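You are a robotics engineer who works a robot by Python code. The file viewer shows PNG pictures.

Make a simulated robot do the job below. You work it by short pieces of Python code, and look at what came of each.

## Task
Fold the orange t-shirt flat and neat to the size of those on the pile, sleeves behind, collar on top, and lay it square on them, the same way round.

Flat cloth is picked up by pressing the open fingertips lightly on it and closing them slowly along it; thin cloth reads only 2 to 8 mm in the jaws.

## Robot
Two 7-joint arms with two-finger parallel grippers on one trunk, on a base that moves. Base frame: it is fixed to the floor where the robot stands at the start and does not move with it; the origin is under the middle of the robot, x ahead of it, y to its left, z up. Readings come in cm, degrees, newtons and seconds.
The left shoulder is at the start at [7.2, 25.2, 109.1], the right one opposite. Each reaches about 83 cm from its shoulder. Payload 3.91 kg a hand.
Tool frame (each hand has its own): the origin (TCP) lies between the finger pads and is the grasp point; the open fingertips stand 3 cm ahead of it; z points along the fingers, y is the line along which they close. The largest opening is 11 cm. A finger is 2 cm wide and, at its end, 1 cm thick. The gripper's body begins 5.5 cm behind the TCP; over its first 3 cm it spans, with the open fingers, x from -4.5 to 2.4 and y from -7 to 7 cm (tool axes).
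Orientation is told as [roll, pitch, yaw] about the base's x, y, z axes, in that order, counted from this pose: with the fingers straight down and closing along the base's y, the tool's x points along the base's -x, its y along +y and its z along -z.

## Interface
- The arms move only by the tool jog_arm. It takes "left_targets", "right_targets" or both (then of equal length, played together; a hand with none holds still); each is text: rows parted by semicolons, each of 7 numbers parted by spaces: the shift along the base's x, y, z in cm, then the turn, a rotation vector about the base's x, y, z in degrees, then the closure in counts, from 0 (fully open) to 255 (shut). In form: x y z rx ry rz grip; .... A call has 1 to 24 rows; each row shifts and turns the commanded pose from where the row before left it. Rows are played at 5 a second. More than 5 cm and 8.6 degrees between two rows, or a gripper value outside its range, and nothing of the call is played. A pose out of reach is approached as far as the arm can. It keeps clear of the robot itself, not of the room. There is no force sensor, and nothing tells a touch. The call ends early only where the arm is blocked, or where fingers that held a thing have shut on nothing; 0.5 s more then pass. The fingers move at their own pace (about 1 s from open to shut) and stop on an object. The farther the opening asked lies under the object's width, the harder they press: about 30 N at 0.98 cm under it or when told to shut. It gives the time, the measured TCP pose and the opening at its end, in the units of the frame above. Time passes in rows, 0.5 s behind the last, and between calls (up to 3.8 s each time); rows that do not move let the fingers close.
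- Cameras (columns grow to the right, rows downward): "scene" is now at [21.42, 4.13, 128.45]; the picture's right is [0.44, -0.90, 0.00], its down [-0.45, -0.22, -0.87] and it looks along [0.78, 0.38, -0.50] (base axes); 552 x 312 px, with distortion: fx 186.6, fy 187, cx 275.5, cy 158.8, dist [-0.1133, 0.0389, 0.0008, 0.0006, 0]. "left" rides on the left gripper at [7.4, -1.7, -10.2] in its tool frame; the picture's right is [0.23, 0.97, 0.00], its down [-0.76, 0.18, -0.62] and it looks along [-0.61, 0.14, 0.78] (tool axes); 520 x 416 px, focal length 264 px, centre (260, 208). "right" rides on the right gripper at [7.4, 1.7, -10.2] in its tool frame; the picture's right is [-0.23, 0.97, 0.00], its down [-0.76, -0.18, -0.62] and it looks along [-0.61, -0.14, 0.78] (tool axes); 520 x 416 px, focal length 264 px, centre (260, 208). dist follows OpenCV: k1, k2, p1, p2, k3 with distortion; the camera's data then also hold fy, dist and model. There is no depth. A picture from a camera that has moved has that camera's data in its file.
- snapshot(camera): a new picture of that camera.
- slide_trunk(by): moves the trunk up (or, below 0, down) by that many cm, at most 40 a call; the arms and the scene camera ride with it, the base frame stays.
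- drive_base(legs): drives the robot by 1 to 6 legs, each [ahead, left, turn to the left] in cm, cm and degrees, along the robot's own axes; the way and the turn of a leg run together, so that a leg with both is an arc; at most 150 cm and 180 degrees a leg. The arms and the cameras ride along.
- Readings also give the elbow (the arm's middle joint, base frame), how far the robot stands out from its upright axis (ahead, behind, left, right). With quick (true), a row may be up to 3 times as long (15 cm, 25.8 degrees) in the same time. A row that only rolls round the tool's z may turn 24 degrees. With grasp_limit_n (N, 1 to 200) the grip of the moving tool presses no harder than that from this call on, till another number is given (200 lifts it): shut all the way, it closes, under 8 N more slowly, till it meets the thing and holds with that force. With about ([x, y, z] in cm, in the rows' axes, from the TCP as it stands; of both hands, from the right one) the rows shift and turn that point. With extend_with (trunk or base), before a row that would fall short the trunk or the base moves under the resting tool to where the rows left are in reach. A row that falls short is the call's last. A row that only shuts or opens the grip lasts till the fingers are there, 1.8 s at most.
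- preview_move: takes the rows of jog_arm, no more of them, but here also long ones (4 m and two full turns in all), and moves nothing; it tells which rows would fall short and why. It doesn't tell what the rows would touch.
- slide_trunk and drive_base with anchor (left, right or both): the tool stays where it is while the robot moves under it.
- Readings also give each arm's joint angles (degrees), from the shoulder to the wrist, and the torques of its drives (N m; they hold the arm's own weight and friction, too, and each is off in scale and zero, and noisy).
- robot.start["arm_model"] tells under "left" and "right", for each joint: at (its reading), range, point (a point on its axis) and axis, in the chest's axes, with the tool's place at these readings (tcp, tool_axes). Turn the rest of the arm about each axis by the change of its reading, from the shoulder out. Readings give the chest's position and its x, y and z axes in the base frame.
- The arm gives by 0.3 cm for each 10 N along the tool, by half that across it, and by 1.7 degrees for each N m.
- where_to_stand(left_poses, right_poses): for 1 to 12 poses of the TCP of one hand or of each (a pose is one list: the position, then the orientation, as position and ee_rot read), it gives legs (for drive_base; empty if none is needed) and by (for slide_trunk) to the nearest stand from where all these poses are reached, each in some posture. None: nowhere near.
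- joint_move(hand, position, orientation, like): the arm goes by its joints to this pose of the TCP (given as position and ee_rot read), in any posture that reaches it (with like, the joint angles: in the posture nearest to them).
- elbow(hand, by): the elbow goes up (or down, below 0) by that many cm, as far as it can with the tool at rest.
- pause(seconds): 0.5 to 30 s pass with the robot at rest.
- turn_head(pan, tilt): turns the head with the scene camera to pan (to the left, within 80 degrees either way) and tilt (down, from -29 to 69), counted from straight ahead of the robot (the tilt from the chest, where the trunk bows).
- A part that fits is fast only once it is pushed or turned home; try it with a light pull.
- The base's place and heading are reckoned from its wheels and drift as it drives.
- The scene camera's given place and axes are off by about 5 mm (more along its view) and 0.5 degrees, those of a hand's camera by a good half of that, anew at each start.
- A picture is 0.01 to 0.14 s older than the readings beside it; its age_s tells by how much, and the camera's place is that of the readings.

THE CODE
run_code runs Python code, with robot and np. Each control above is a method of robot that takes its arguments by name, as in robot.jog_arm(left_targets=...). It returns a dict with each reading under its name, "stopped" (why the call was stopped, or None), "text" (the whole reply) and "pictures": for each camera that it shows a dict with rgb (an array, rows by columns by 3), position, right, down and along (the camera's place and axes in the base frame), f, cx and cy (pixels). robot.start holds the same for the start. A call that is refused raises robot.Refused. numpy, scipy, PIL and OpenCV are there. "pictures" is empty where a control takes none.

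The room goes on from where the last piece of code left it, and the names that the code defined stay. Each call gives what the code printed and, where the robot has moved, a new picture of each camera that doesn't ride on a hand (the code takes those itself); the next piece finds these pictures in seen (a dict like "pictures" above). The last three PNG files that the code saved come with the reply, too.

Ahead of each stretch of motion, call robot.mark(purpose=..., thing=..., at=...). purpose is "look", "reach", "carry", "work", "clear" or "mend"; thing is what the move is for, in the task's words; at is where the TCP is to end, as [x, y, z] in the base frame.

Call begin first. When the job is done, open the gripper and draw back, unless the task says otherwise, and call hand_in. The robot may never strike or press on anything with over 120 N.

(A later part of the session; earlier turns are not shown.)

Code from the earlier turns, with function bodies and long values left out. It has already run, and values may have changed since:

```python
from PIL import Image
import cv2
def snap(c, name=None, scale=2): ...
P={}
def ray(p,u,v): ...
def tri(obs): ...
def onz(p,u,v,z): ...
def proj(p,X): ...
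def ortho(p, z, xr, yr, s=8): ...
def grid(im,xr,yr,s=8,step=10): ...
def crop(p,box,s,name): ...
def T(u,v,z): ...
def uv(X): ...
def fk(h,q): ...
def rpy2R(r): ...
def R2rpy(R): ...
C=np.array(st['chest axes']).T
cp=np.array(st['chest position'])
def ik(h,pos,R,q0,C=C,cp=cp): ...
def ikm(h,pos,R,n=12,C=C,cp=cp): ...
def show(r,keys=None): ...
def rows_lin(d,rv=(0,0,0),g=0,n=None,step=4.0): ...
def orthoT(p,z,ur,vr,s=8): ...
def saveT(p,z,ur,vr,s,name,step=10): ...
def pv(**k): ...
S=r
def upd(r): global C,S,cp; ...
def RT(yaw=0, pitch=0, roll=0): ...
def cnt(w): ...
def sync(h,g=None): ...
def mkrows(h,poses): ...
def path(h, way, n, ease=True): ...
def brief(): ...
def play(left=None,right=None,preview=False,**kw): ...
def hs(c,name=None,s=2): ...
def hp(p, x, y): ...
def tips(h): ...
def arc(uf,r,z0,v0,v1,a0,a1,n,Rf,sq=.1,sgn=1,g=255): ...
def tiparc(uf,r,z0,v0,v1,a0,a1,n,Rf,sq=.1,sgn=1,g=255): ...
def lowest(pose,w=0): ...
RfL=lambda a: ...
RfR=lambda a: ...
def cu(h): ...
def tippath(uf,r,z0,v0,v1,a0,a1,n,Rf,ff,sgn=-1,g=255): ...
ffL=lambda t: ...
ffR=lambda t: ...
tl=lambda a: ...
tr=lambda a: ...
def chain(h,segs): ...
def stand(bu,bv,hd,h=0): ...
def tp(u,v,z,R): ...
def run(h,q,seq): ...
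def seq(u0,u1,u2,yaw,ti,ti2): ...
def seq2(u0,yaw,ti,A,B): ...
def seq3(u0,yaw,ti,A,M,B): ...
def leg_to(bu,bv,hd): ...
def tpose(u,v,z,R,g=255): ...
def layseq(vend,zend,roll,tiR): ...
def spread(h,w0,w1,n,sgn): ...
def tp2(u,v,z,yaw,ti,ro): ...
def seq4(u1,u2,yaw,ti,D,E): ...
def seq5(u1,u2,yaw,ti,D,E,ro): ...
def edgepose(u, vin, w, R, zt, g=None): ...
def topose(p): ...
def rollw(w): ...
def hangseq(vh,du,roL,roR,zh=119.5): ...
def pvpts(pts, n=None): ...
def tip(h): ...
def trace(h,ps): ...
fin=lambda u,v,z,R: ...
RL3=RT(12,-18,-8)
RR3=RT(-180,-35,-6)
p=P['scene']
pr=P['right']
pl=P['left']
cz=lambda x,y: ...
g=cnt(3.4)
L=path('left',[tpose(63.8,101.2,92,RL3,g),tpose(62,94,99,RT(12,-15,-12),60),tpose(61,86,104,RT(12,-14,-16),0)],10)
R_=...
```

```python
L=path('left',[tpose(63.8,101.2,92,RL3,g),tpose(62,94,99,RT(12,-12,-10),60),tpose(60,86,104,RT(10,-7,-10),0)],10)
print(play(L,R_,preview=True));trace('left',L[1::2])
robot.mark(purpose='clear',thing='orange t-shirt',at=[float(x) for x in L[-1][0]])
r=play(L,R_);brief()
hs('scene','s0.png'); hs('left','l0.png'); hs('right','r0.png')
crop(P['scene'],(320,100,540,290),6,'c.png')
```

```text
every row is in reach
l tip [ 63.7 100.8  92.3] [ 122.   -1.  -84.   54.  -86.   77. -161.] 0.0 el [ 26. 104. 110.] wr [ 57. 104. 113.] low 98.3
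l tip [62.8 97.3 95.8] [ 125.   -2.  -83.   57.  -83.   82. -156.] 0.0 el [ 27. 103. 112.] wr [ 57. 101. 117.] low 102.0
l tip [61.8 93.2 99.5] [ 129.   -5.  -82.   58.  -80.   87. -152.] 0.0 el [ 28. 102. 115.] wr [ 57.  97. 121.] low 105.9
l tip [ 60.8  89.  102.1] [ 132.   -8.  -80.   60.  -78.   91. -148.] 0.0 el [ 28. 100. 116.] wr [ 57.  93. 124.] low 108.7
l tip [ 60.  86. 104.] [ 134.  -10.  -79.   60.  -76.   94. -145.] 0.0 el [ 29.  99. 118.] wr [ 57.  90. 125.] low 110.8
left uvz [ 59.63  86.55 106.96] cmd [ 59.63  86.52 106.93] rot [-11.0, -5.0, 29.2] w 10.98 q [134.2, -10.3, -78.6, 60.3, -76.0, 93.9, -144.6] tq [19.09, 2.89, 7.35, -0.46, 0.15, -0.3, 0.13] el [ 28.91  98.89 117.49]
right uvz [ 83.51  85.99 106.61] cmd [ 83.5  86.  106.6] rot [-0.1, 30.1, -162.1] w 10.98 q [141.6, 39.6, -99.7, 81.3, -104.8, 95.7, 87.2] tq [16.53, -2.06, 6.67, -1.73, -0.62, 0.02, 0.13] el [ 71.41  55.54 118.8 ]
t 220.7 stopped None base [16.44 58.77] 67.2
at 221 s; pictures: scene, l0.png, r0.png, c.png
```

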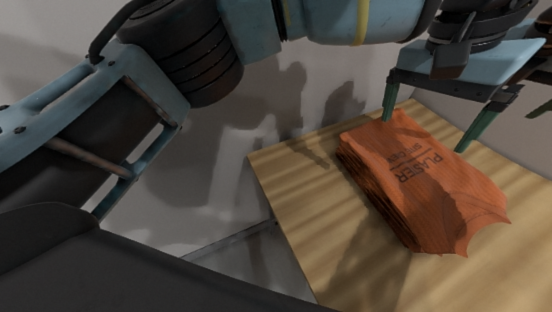

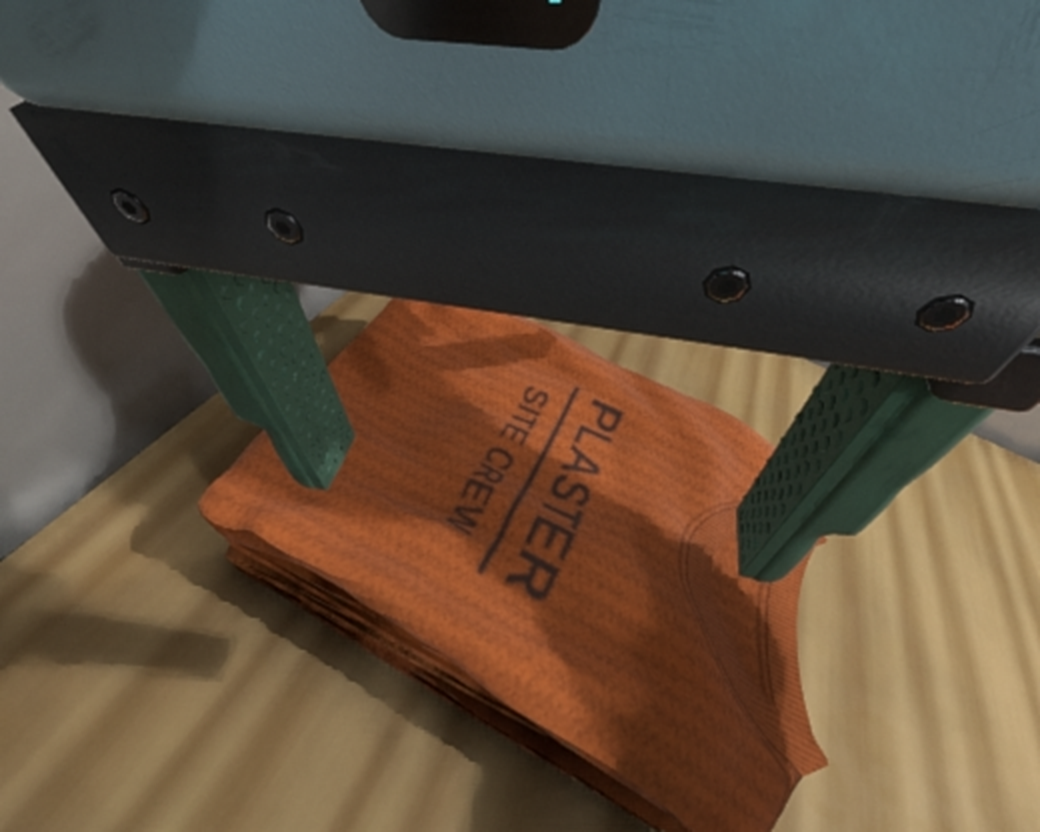

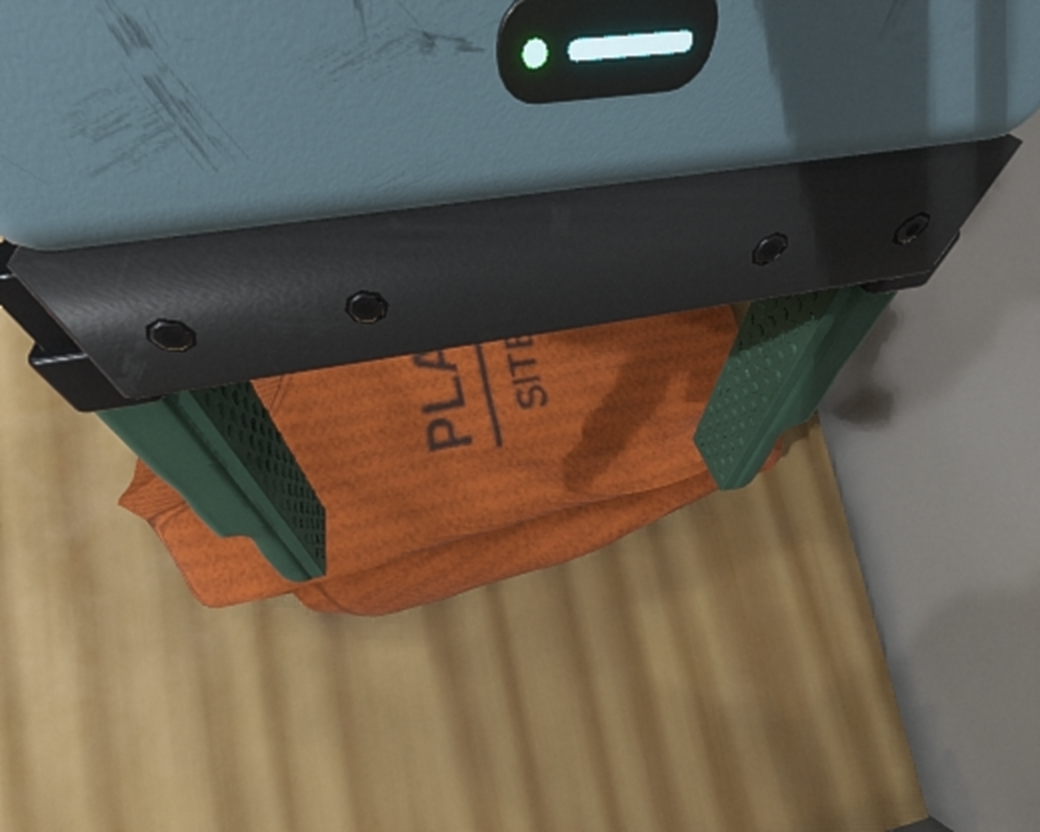

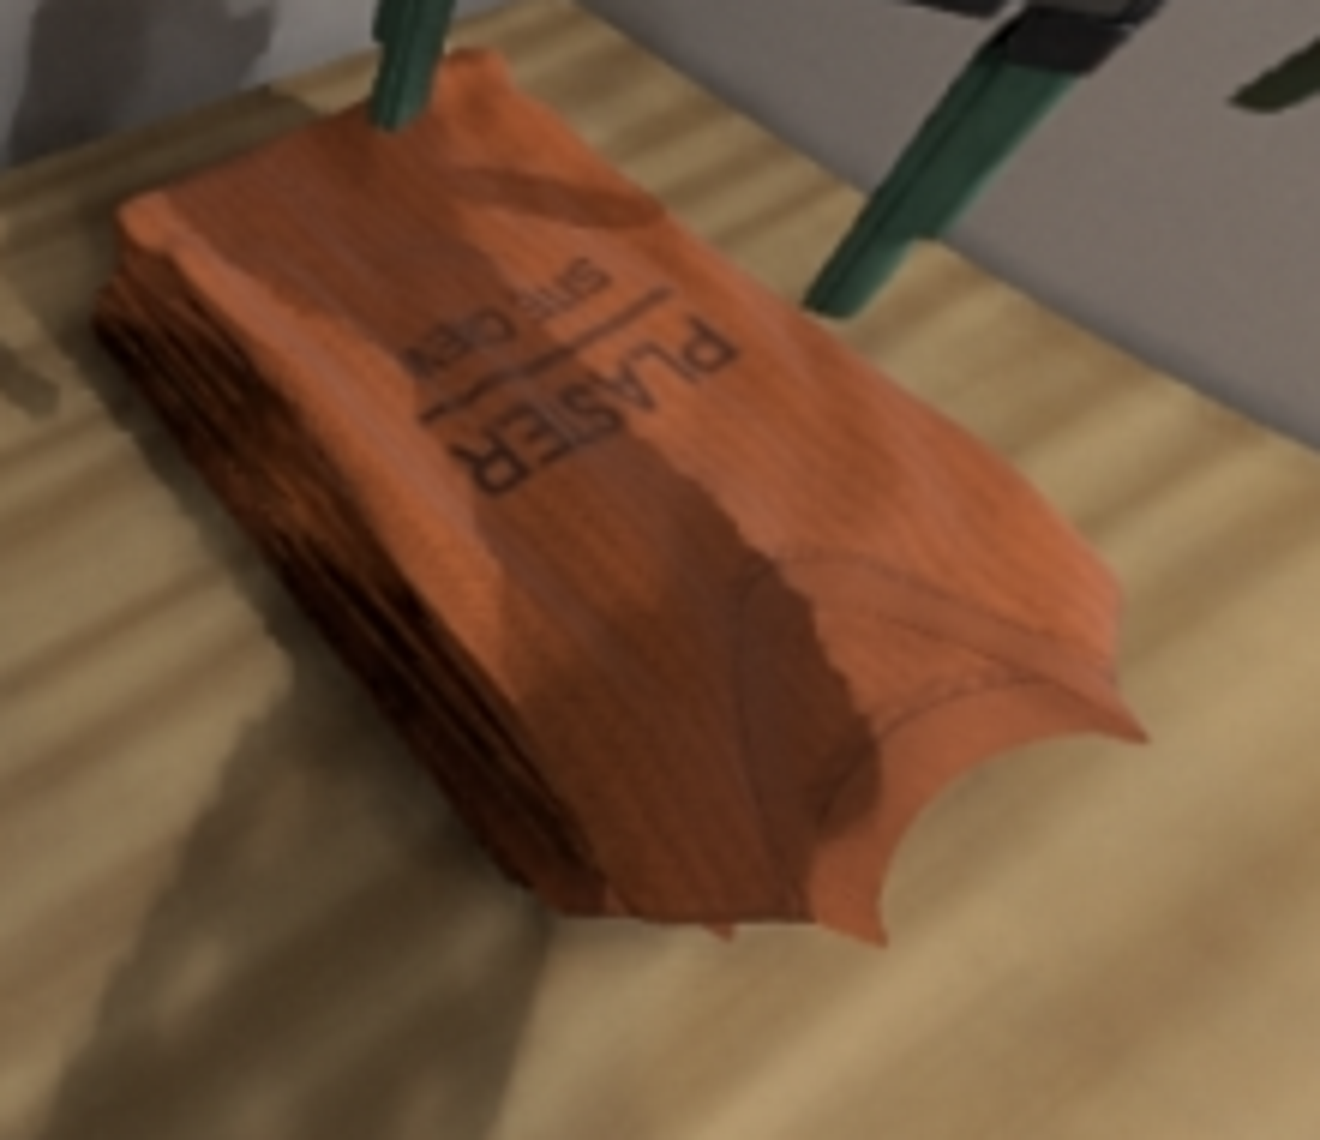

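```python
p=P['scene'];pr=P['right'];pl=P['left']
saveT(pr,86.5,(70,100),(58,110),20,'t2.png',5)
saveT(pl,87,(52,95),(58,110),20,'t3.png',5)
for k,o in {'far neck':[(p,*cz(1150,742)),(pr,*hp(pr,118,501))],'near neck':[(p,*cz(886,947)),(pl,*hp(pl,828,766))],
 'far sh':[(p,*cz(1120,590)),(pr,*hp(pr,205,605))],'near fold corner':[(p,*cz(118,212)),(pl,*hp(pl,199,505))],
 'line near end':[(p,*cz(415,420)),(pl,*hp(pl,481,573))],'line far end':[(p,*cz(670,293)),(pl,*hp(pl,578,388)),(pr,*hp(pr,499,446))],
 'far fold corner':[(p,*cz(495,50)),(pr,*hp(pr,783,455))]}.items():
    x,e=tri(o);print(k,uv(x),e)
im=Image.open('r0.png').crop((100,300,860,680)).resize((1520,760),Image.BICUBIC);im.save('c.png')
```

```text
far neck [81.07 64.94 85.82] [0.23, 0.23]
near neck [65.48 64.65 85.65] [0.18, 0.18]
far sh [87.94 68.65 85.44] [0.34, 0.34]
near fold corner [ 60.58 102.17  88.47] [0.14, 0.14]
line near end [64.78 86.92 88.23] [0.02, 0.02]
line far end [82.24 86.97 88.13] [0.3, 0.04, 0.28]
far fold corner [ 85.98 102.41  90.65] [0.55, 0.55]
at 221 s; pictures: t2.png, t3.png, c.png
```

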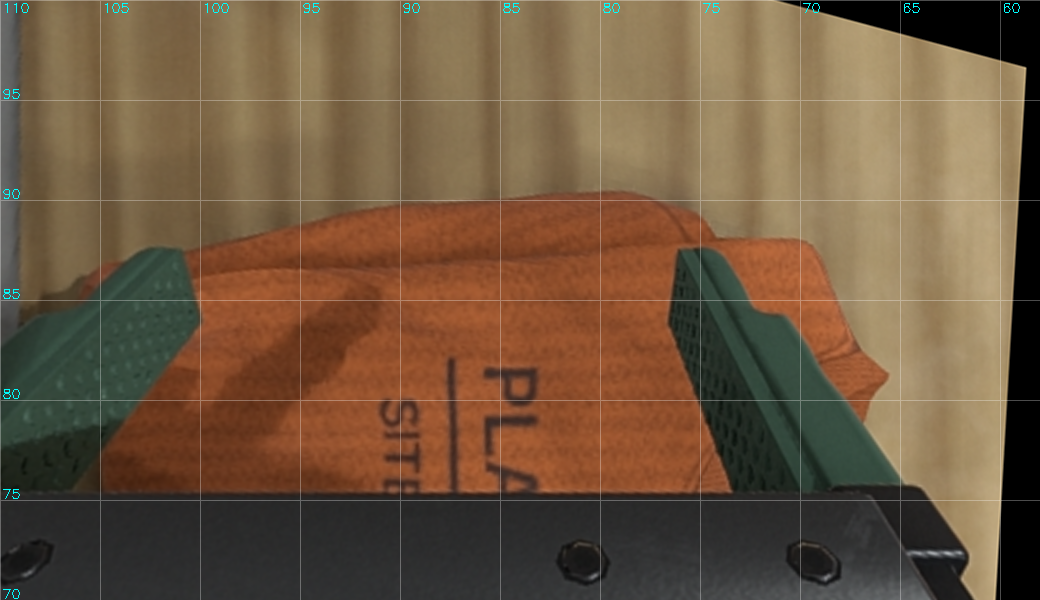

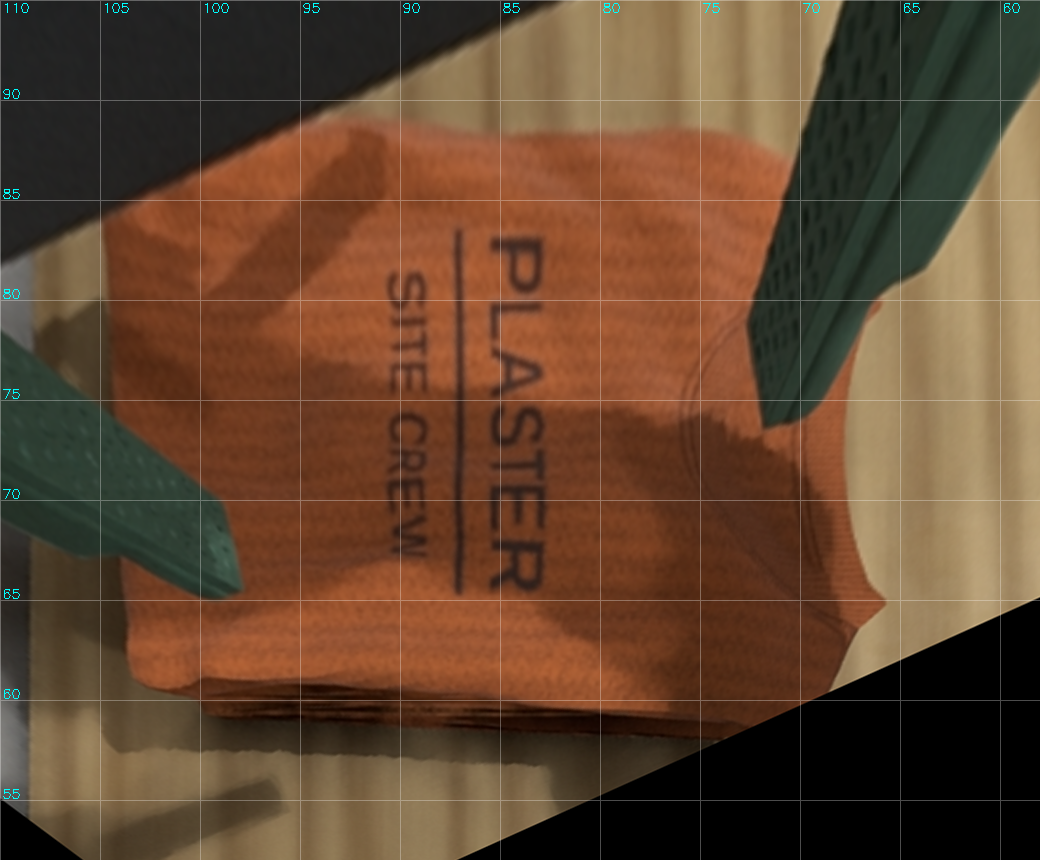

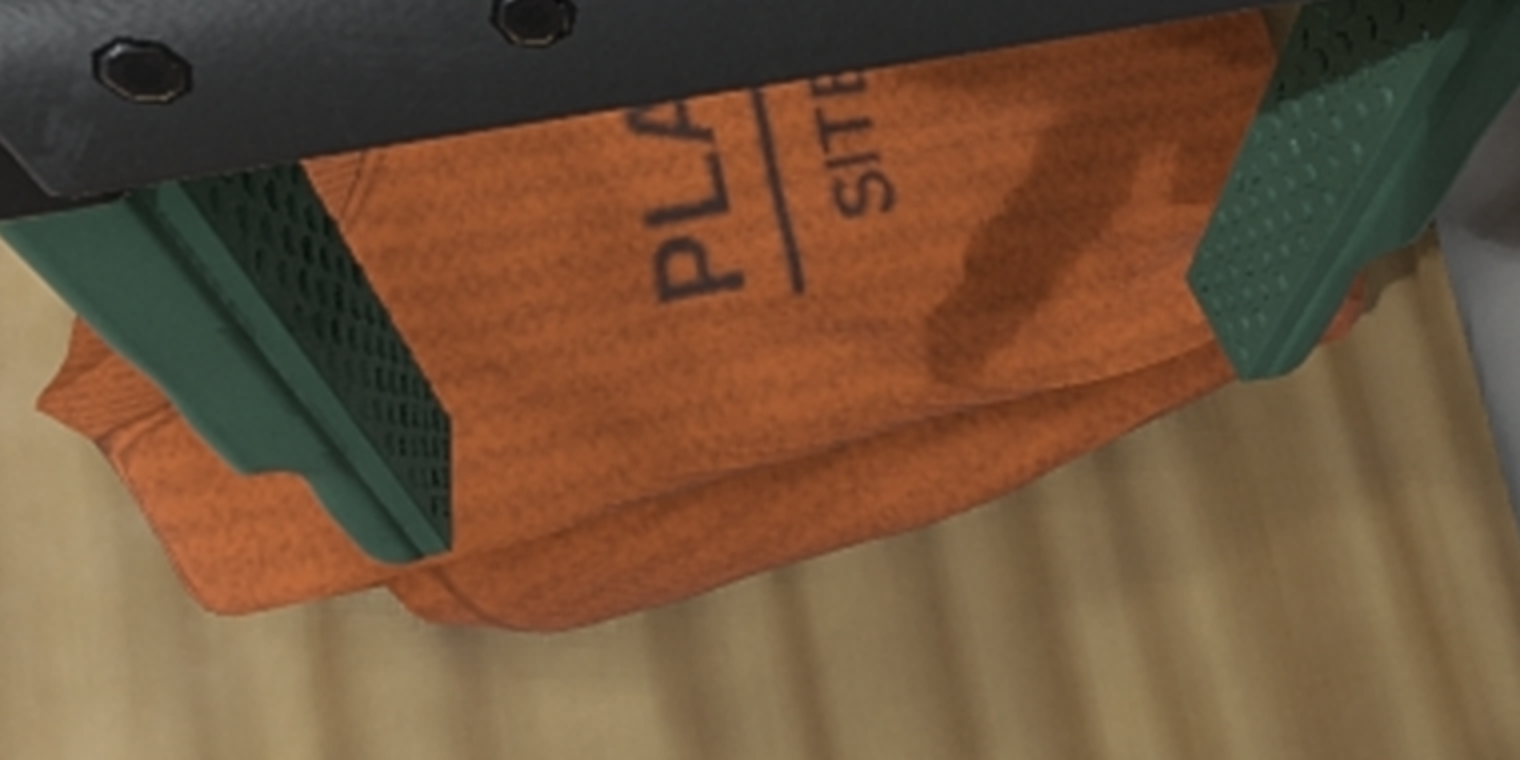

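```python
def avg(c,n=10):
    ps=[robot.snapshot(camera=c)['pictures'][c] for _ in range(n)]
    p=dict(ps[-1]);p['f32']=np.mean([q['rgb'].astype(np.float32) for q in ps],0);p['rgb']=p['f32'].round().astype(np.uint8);P[c]=p;return p
def enh(p,box,s,name,gam=.55,rot=False,mx=200):
    a=p.get('f32',p['rgb']).astype(np.float32)
    if rot:a=a[::-1,::-1]
    a=a[box[1]:box[3],box[0]:box[2]]
    a=cv2.resize(a,None,fx=s,fy=s,interpolation=cv2.INTER_CUBIC)
    a=np.clip(a/mx,0,1)**gam*255
    Image.fromarray(a.astype(np.uint8)).save(name)
import cv2
p=avg('scene',8);pl=avg('left',6)
enh(p,(325,120,485,270),8,'c.png',.5)
enh(pl,(90,230,400,416),5,'c2.png',.6,True)
```

```text
at 221 s; pictures: c.png, c2.png
```

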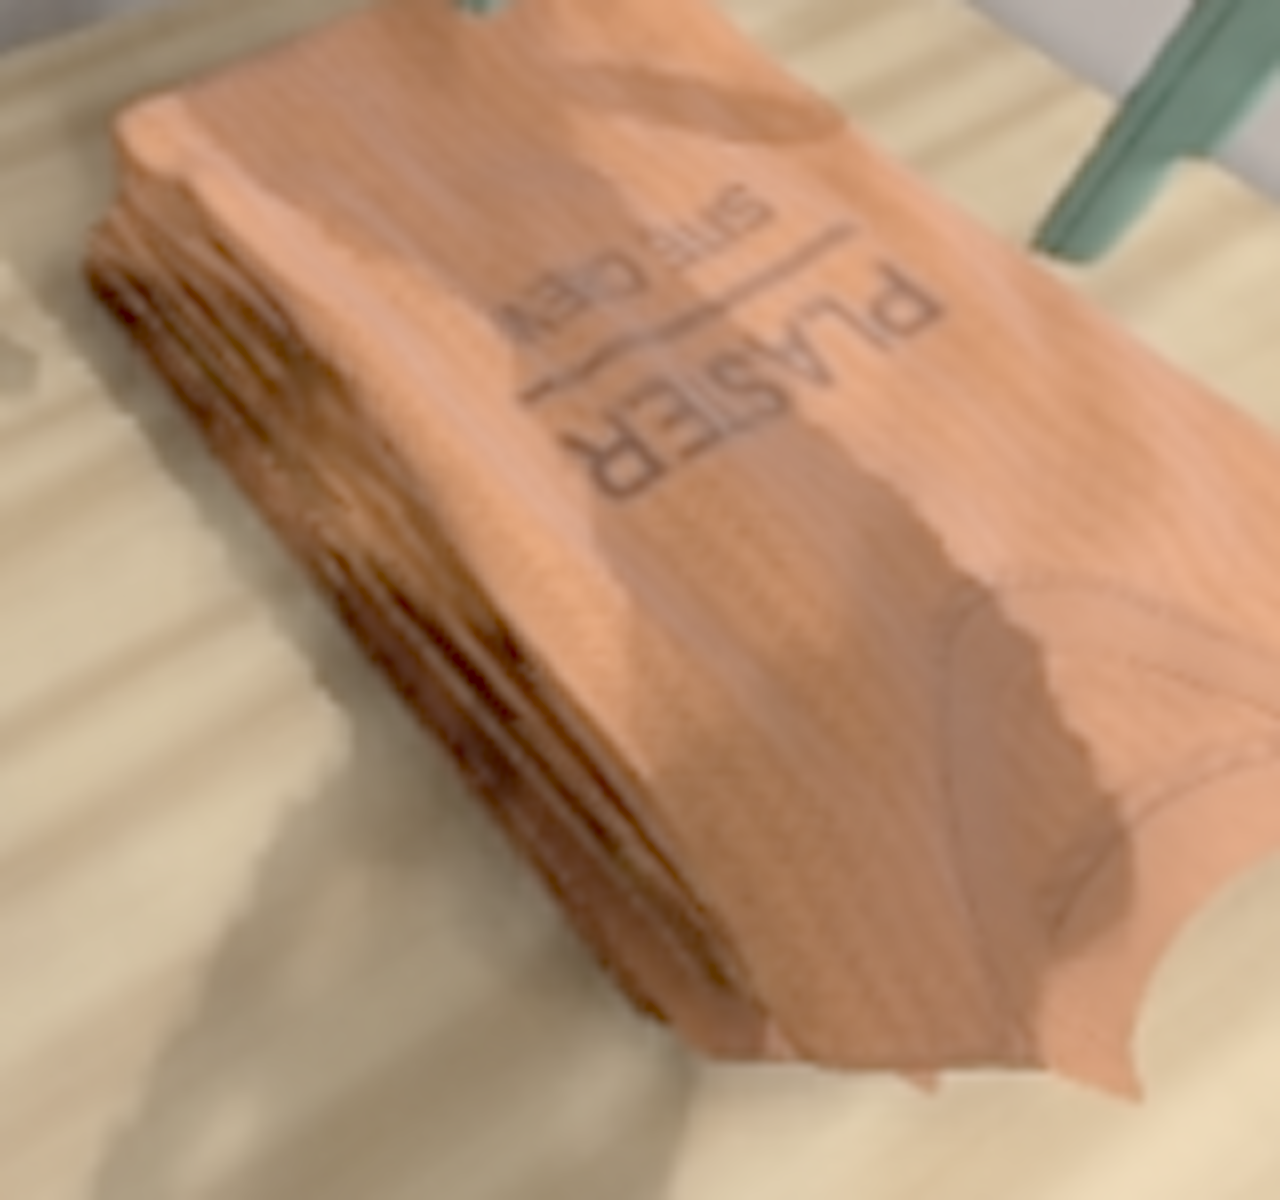

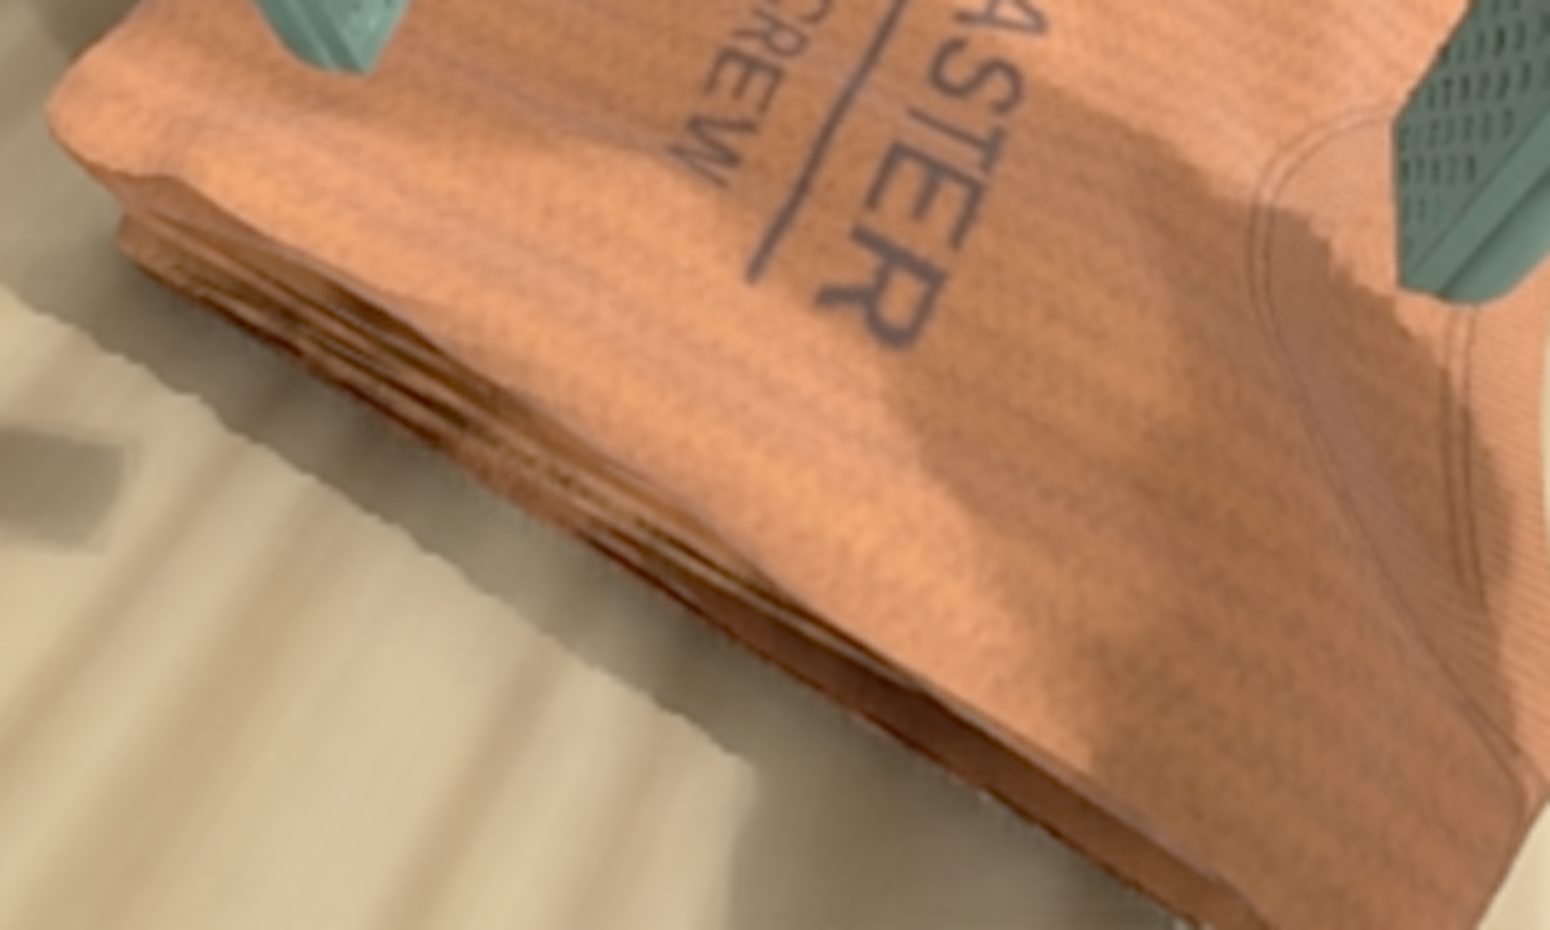

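```python
def campose(h,uvz,rpy):
    R=rpy2R(rpy);pos=T(*uvz);s=1 if h=='left' else -1
    return dict(position=pos+R@np.array([7.4,-1.7*s,-10.2]),right=R@np.array([.23*s,.97,0])/np.hypot(.23,.97),down=R@np.array([-.76,.18*s,-.62]),along=R@np.array([-.61,.14*s,.78]),f=264,cx=260,cy=208)
pr=avg('right',4)
chk=campose('right',uv(S['right_position']),S['right_ee_rot'])
print({k:(np.round(chk[k],3),np.round(pr[k],3)) for k in('position','right','down','along')})
Rn=rpy2R(S['right_ee_rot']);Ro=rpy2R([7.2,34.6,-158.2]);D=Ro@Rn.T
po=dict(pr);po['position']=T(80.37,102.23,91.75)+D@(np.array(pr['position'])-np.array(S['right_position']))
for k in('right','down','along'): po[k]=D@np.array(pr[k])
x,e=tri([(po,*hp(po,598,636)),(p,*cz(492,52)),(pr,*hp(pr,783,452))]);print('far fold corner',uv(x),e)
x,e=tri([(po,*hp(po,598,636)),(pr,*hp(pr,783,452))]);print('far fold corner',uv(x),e)
x,e=tri([(po,*hp(po,598,636)),(p,*cz(492,52))]);print('far fold corner',uv(x),e)
for z in (87,88,89,90):print(z,uv(onz(po,*hp(po,553,335),z)),uv(onz(pr,*hp(pr,731,305),z)),uv(onz(p,*cz(330,118),z)),uv(onz(pl,*hp(pl,392,300),z)))
q0=np.array(S['right_joint angles'],float)
for pit in (-5,-10,-15,-20):
  for rol in (0,8):
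    R=RT(-180,pit,rol);q,e=ik('right',fin(92.3,83,84.5,R)[0],R,q0,C,cp);pts=fk('right',q)[2]@C.T+cp
    print(pit,rol,q,e,'el',uv(pts[3]).round(0),'wr',uv(pts[5]).round(0))
q0=np.array(S['left_joint angles'],float)
for pit,rol in [(-10,-10),(-15,-20),(-5,-15)]:
    R=RT(5,pit,rol);q,e=ik('left',fin(63,69.3,86.6,R)[0],R,q0,C,cp);pts=fk('left',q)[2]@C.T+cp
    print(pit,rol,q,e,'el',uv(pts[3]).round(0),'wr',uv(pts[5]).round(0))
```

```text
{'position': (array([ 54.984, 106.161, 119.143]), array([ 54.99, 106.14, 119.16])), 'right': (array([ 0.11 , -0.987, -0.117]), array([ 0.112, -0.987, -0.116])), 'down': (array([-0.977, -0.127,  0.156]), array([-0.979, -0.129,  0.158])), 'along': (array([-0.174,  0.093, -0.981]), array([-0.171,  0.096, -0.981]))}
far fold corner [ 86.   102.88  90.3 ] [0.44, 0.83, 0.43]
far fold corner [ 85.86 103.25  90.52] [0.07, 0.07]
far fold corner [ 86.53 102.88  89.64] [0.56, 0.56]
87 [ 77.28 104.14  87.  ] [ 75.63 104.63  87.  ] [ 77.25 103.93  87.  ] [ 83.74 104.85  87.  ]
88 [ 77.48 104.    88.  ] [ 75.91 103.99  88.  ] [ 75.97 103.21  88.  ] [ 82.65 104.18  88.  ]
89 [ 77.67 103.87  89.  ] [ 76.2  103.37  89.  ] [ 74.68 102.48  89.  ] [ 81.57 103.52  89.  ]
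90 [ 77.86 103.73  90.  ] [ 76.48 102.73  90.  ] [ 73.41 101.74  90.  ] [ 80.47 102.85  90.  ]
-5 0 [119.3  37.  -94.4  46.8 -91.5  83.2  59.5] 0.0 el [ 72.  58. 109.] wr [ 90.  83. 106.]
-5 8 [118.6  43.6 -93.   55.4 -89.2  76.5  61.6] 0.0 el [ 73.  55. 108.] wr [ 90.  80. 106.]
-10 0 [120.5  39.7 -97.2  54.8 -94.9  80.1  65.5] 0.0 el [ 72.  57. 109.] wr [ 88.  83. 106.]
-10 8 [120.   45.7 -95.9  62.3 -93.5  73.2  67.7] 0.0 el [ 73.  53. 109.] wr [ 88.  80. 106.]
-15 0 [121.7  41.6 -99.8  61.4 -99.1  77.5  71.2] 0.0 el [ 73.  56. 109.] wr [ 87.  83. 106.]
-15 8 [121.2  47.2 -98.6  68.1 -98.5  70.6  73.8] 0.0 el [ 73.  52. 109.] wr [ 87.  80. 106.]
-20 0 [ 122.7   42.9 -102.3   67.  -103.9   75.7   76.8] 0.0 el [ 73.  55. 110.] wr [ 85.  83. 105.]
-20 8 [ 122.2   48.3 -101.1   73.1 -104.2   68.8   80. ] 0.0 el [ 73.  52. 109.] wr [ 85.  80. 105.]
-10 -10 [ 117.6  -23.   -90.    69.4  -92.5   74.3 -131. ] 1.76 el [ 33.  93. 108.] wr [ 58.  74. 108.]
-15 -20 [ 114.9  -19.9  -89.2   70.9  -90.9   66.4 -131.8] 0.0 el [ 32.  95. 106.] wr [ 57.  77. 107.]
-5 -15 [ 117.5  -23.   -90.    64.9  -84.3   74.6 -136.8] 2.14 el [ 33.  93. 108.] wr [ 59.  76. 108.]
at 221 s; pictures: none, as the robot has not moved
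```

```python
RLp=RT(5,-17,-22);RRp=RT(-177,-7,0);gp=cnt(8.5)
L=chain('left',[([tpose(62,75,97,RT(7,-14,-18),200),tpose(63,69.3,90.5,RLp,255)],9,True),([tpose(63,69.3,87.6,RLp,255)],3,True)])
R_=chain('right',[([tpose(90.5,85,97,RT(-178,-14,0),gp),tpose(92.4,84,90,RRp,gp)],9,True),([tpose(92.4,84,86.5,RRp,gp)],3,True)])
print(play(L,R_,preview=True));trace('left',L[2::3]);trace('right',R_[2::3])
y=RRp[:,1];print('y axis uv',uv(y*100)/100)
```

```text
left hand would fall short: row 6, 7, 8, 9 (row 6: the arm would meet the robot's body; short by 2.8 cm and 2.0 degrees; no clear posture reaches the last pose from here; it does with the base -7.1 cm ahead and -7.1 to the left; it does with the tool turned by [-13.0, -7.0, -4.0] degrees about the base axes; with extend_with the robot looks for a place from which the rows are in reach)
l tip [ 61.   80.5 100.5] [ 130.  -12.  -79.   67.  -78.   85. -139.] 0.0 el [ 30.  99. 115.] wr [ 57.  86. 122.] low 106.4
l tip [62.2 73.6 95.4] [ 124.  -15.  -82.   73.  -84.   74. -132.] 0.0 el [ 31.  97. 111.] wr [ 57.  80. 115.] low 100.2
l tip [63.  69.3 90.5] [ 118.  -18.  -86.   74.  -89.   66. -130.] 0.0 el [ 32.  96. 108.] wr [ 57.  77. 110.] low 94.7
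l tip [63.  69.3 87.6] [ 115.  -18.  -89.   74.  -91.   64. -130.] 0.0 el [ 32.  96. 107.] wr [ 57.  77. 107.] low 91.8
r tip [ 88.   85.5 100.2] [ 137.   40.  -98.   71. -100.   92.   77.] 0.0 el [ 72.  56. 117.] wr [ 80.  85. 121.] low 106.4
r tip [91.1 84.7 94.7] [130.  38. -96.  55. -94.  89.  64.] 0.0 el [ 72.  58. 114.] wr [ 87.  85. 116.] low 102.1
r tip [92.4 84.  90. ] [125.  36. -96.  47. -91.  87.  57.] 0.0 el [ 72.  59. 111.] wr [ 90.  84. 112.] low 97.8
r tip [92.4 84.  86.5] [122.  36. -96.  47. -92.  84.  58.] 0.0 el [ 72.  59. 110.] wr [ 90.  84. 108.] low 94.3
y axis uv [ 0.0519 -0.9986  0.0064]
at 221 s; pictures: scene
```

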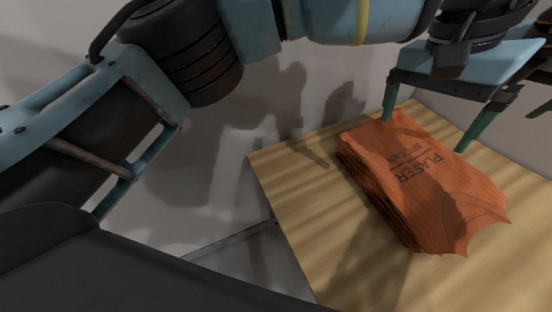

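```python
def lowpt(pose):
    p_,R,g=pose
    pts=[(x,y,z) for x in(-4.5,2.4) for y in(-7,7) for z in(-5.5,-8.5)]+[(10,y,-10) for y in(-4,4)]
    w=sorted([uv(p_+R@np.array(a)) for a in pts],key=lambda a:a[2]);return [a.round(1) for a in w[:2]]
for yaw,pit,rol,vp in [(5,-25,-25,70),(5,-30,-22,70),(5,-22,-30,70),(5,-30,-30,70),(30,-30,-30,70),(5,-38,-20,70)]:
    R=RT(yaw,pit,rol)
    L=chain('left',[([tpose(62,76,97,RT(7,pit*.8,rol*.8),200),tpose(63,vp,90.5,R,255)],9,True),([tpose(63,vp,86.9,R,255)],3,True)])
    print(yaw,pit,rol,play(L,preview=True)[:130],lowpt(L[-1]));trace('left',L[-1:])
```

```text
5 -25 -25 every row is in reach [array([56.7, 78.8, 89.9]), array([62.9, 80.6, 92.2])]
l tip [63.  70.  86.9] [ 110.  -12.  -87.   83. -103.   59. -123.] 0.0 el [ 30.  98. 104.] wr [ 54.  78. 105.] low 89.9
5 -30 -22 every row is in reach [array([56.2, 78.5, 89.8]), array([47.6, 75.2, 91.4])]
l tip [63.  70.  86.9] [ 109.  -12.  -88.   87. -113.   59. -117.] 0.0 el [ 30.  98. 103.] wr [ 52.  77. 105.] low 89.8
5 -22 -30 every row is in reach [array([57. , 79.2, 89.4]), array([63.4, 81. , 91.3])]
l tip [63.  70.  86.9] [ 109.  -12.  -86.   80.  -96.   58. -129.] 0.0 el [ 30.  98. 103.] wr [ 55.  80. 105.] low 89.4
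5 -30 -30 every row is in reach [array([56.2, 78.8, 88.6]), array([47.6, 75.8, 90.6])]
l tip [63.  70.  86.9] [ 105.   -9.  -85.   88. -110.   55. -120.] 0.0 el [ 29.  99. 101.] wr [ 52.  80. 103.] low 88.6
30 -30 -30 every row is in reach [array([53.9, 76.5, 88.4]), array([59.1, 81. , 89.3])]
l tip [63.  70.  86.9] [ 102.  -10.  -82.   88. -112.   58.  -97.] 0.0 el [28. 99. 99.] wr [ 52.  79. 103.] low 88.4
5 -38 -20 every row is in reach [array([55.4, 78. , 89.1]), array([46.9, 74.3, 89.5])]
l tip [63.  70.  86.9] [ 104.  -10.  -86.   94. -128.   61. -110.] 0.0 el [ 29.  99. 100.] wr [ 49.  76. 103.] low 89.1
at 221 s; pictures: scene
```

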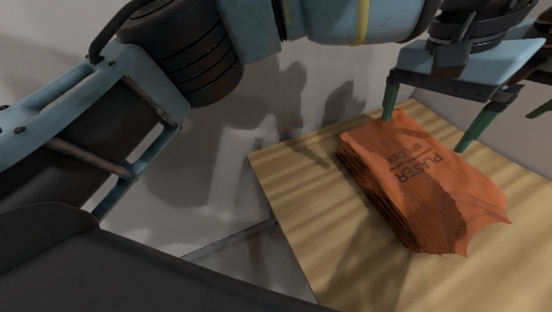

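```python
RLp=RT(5,-27,-23);RRp=RT(-183,-7,0);gp=cnt(8.5)
L=chain('left',[([tpose(62.3,76,97,RT(7,-22,-19),220),tpose(63.8,69.3,90.8,RLp,255)],9,True),([tpose(63.8,69.3,88.0,RLp,255)],3,True)])
R_=chain('right',[([tpose(90.5,85,97,RT(-182,-14,0),gp),tpose(92.4,84,89.5,RRp,gp)],9,True),([tpose(92.4,84,85.6,RRp,gp)],3,True)])
t=play(L,R_,preview=True);print(t)
if t.startswith('every'):
    robot.mark(purpose='mend',thing='orange t-shirt',at=[float(x) for x in R_[-1][0]])
    r=play(L,R_);brief()
    hs('scene','s0.png'); hs('left','l0.png'); hs('right','r0.png')
    crop(P['scene'],(320,100,540,290),6,'c.png')
```

```text
every row is in reach
left uvz [62.44 70.41 90.48] cmd [62.44 70.34 90.46] rot [-27.4, -22.6, 34.0] w 0.0 q [116.5, -14.3, -92.2, 82.6, -100.7, 54.0, -119.4] tq [16.36, -1.16, 9.01, 0.3, -0.05, -0.65, 0.07] el [ 30.81  97.64 107.1 ]
right uvz [92.   84.11 88.55] cmd [92.03 84.   88.58] rot [-0.2, 7.3, -165.5] w 8.49 q [120.8, 35.6, -96.3, 46.6, -92.0, 82.6, 64.1] tq [18.99, 0.35, 4.78, -0.75, -0.27, -0.1, 0.14] el [ 71.8   59.09 109.29]
t 223.4 stopped None base [16.44 58.77] 67.2
at 223 s; pictures: scene, l0.png, r0.png, c.png
```

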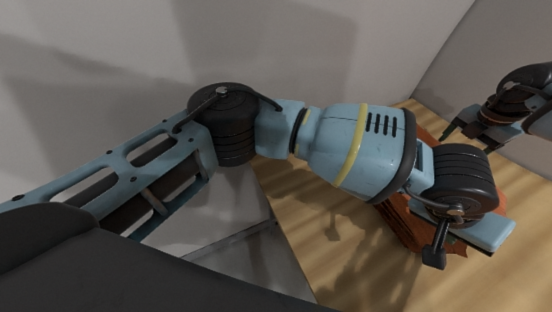

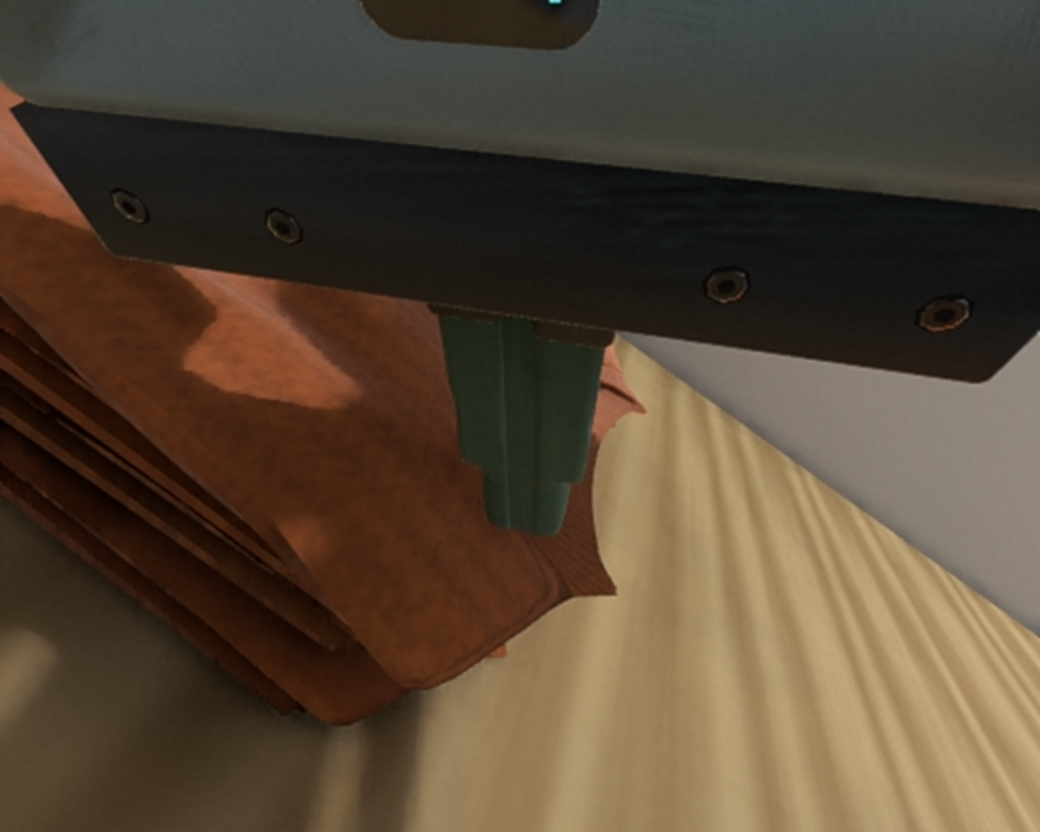

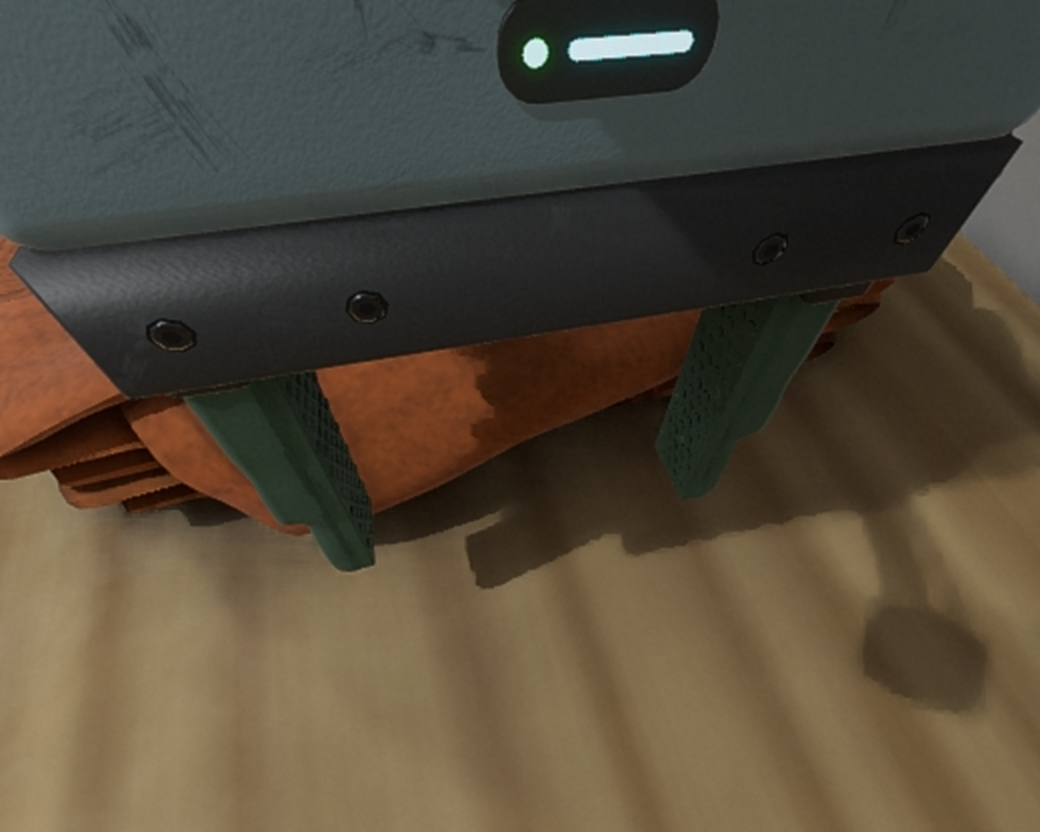

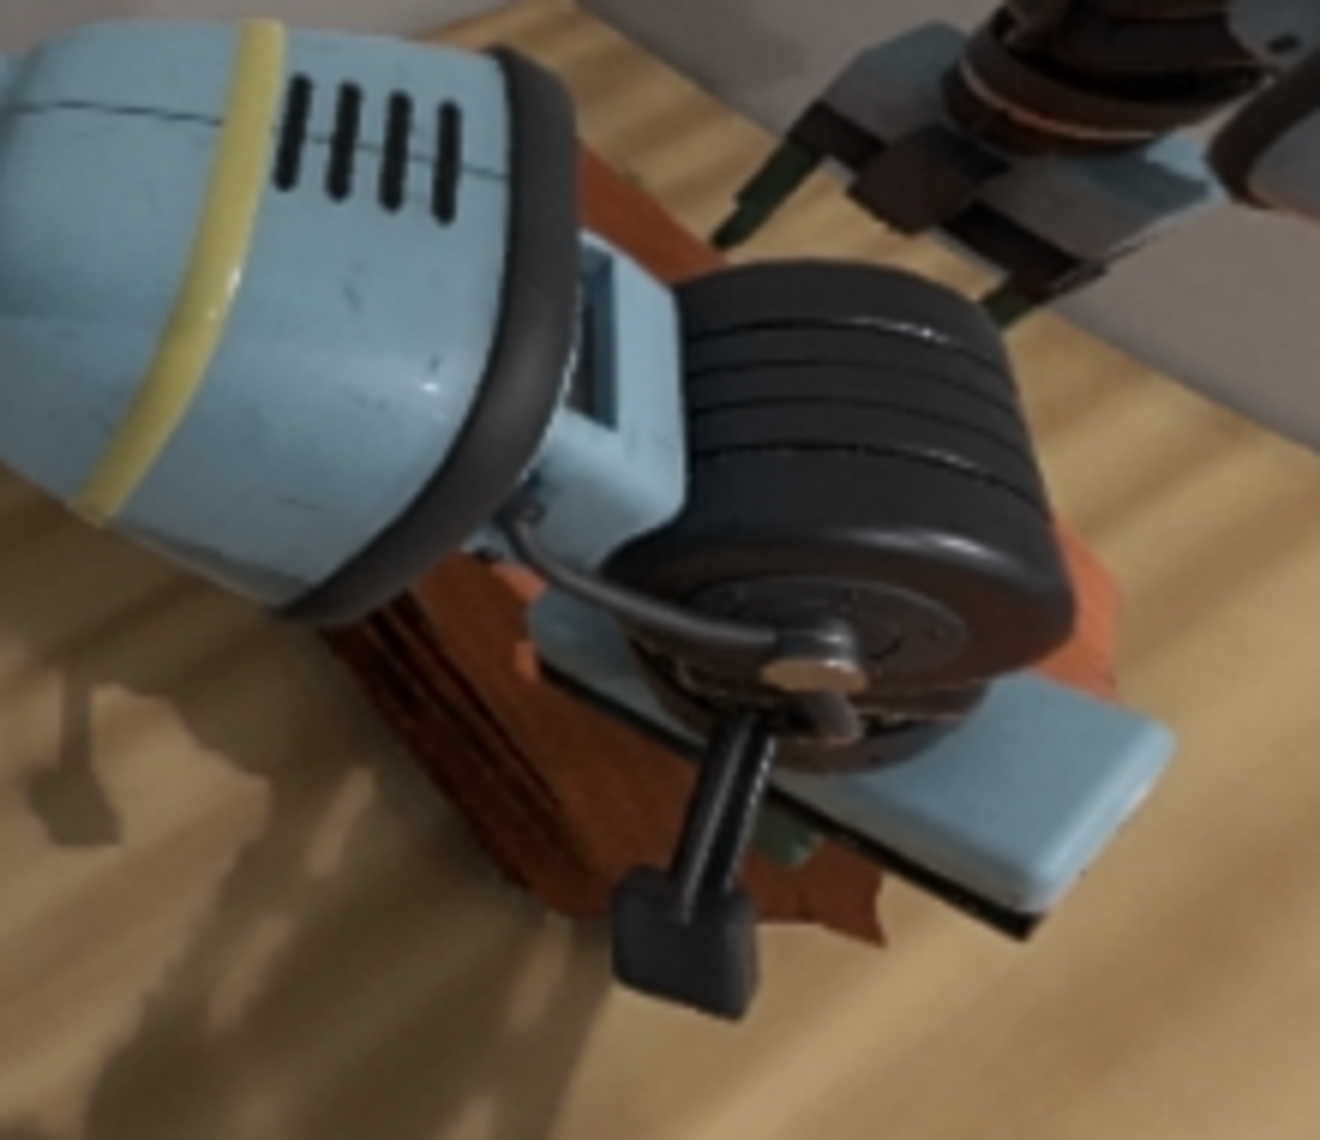

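```python
prA=pr;pr=P['right'];plA=pl;pl=P['left']
top=[(295,593),(310,606),(345,613),(375,616),(420,606),(470,591),(520,575),(570,561),(620,540),(670,513),(715,492)]
side=[(135,428),(165,468),(215,497),(260,522),(297,535),(375,513),(420,494),(470,469),(520,443),(570,423),(620,403),(670,378)]
def curve_tri(pa,A,pb,B):
    Bd=np.array([np.array(B[i])*(1-t)+np.array(B[i+1])*t for i in range(len(B)-1) for t in np.linspace(0,1,25)])
    for a in A:
        best=min(((tri([(pa,*hp(pa,*a)),(pb,*hp(pb,*b))]),b) for b in Bd),key=lambda r:(round(r[0][1][0],2)+(0 if 82<r[0][0][2]<89 else 9)))
        print(a,best[1].round(0),uv(best[0][0]),best[0][1])
curve_tri(pr,side,prA,top)
print('near neck',[ (uv(x),e) for x,e in [tri([(plA,*hp(plA,828,766)),(pl,*hp(pl,617,595))])]])
print('near sh',[ (uv(x),e) for x,e in [tri([(p,*cz(632,915)),(pl,*hp(pl,412,688))])]])
enh(pl,(0,130,340,380),4,'c.png',.55,True)
enh(pr,(0,130,460,310),3,'c2.png',.6,True)
```

```text
(135, 428) [295. 593.] [88.16 74.37 86.8 ] [0.04, 0.04]
(165, 468) [305. 602.] [88.87 74.53 85.61] [0.0, 0.0]
(215, 497) [328. 610.] [89.71 75.51 84.75] [0.01, 0.01]
(260, 522) [348. 613.] [90.34 76.38 83.69] [0.01, 0.01]
(297, 535) [365. 615.] [90.8  77.26 83.03] [0.0, 0.0]
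(375, 513) [405. 609.] [90.92 79.82 83.5 ] [0.0, 0.0]
(420, 494) [428. 604.] [90.82 81.34 83.86] [0.01, 0.01]
(470, 469) [453. 596.] [90.63 83.01 84.38] [0.03, 0.03]
(520, 443) [480. 588.] [90.42 84.73 84.9 ] [0.01, 0.01]
(570, 423) [508. 579.] [90.23 86.48 85.08] [0.01, 0.01]
(620, 403) [535. 571.] [90.08 88.23 85.34] [0.01, 0.01]
(670, 378) [562. 563.] [89.91 89.92 85.9 ] [0.02, 0.02]
near neck [(array([65.34, 64.75, 85.81]), [0.16, 0.16])]
near sh [(array([58.53, 69.08, 85.93]), [0.05, 0.05])]
at 223 s; pictures: c.png, c2.png
```

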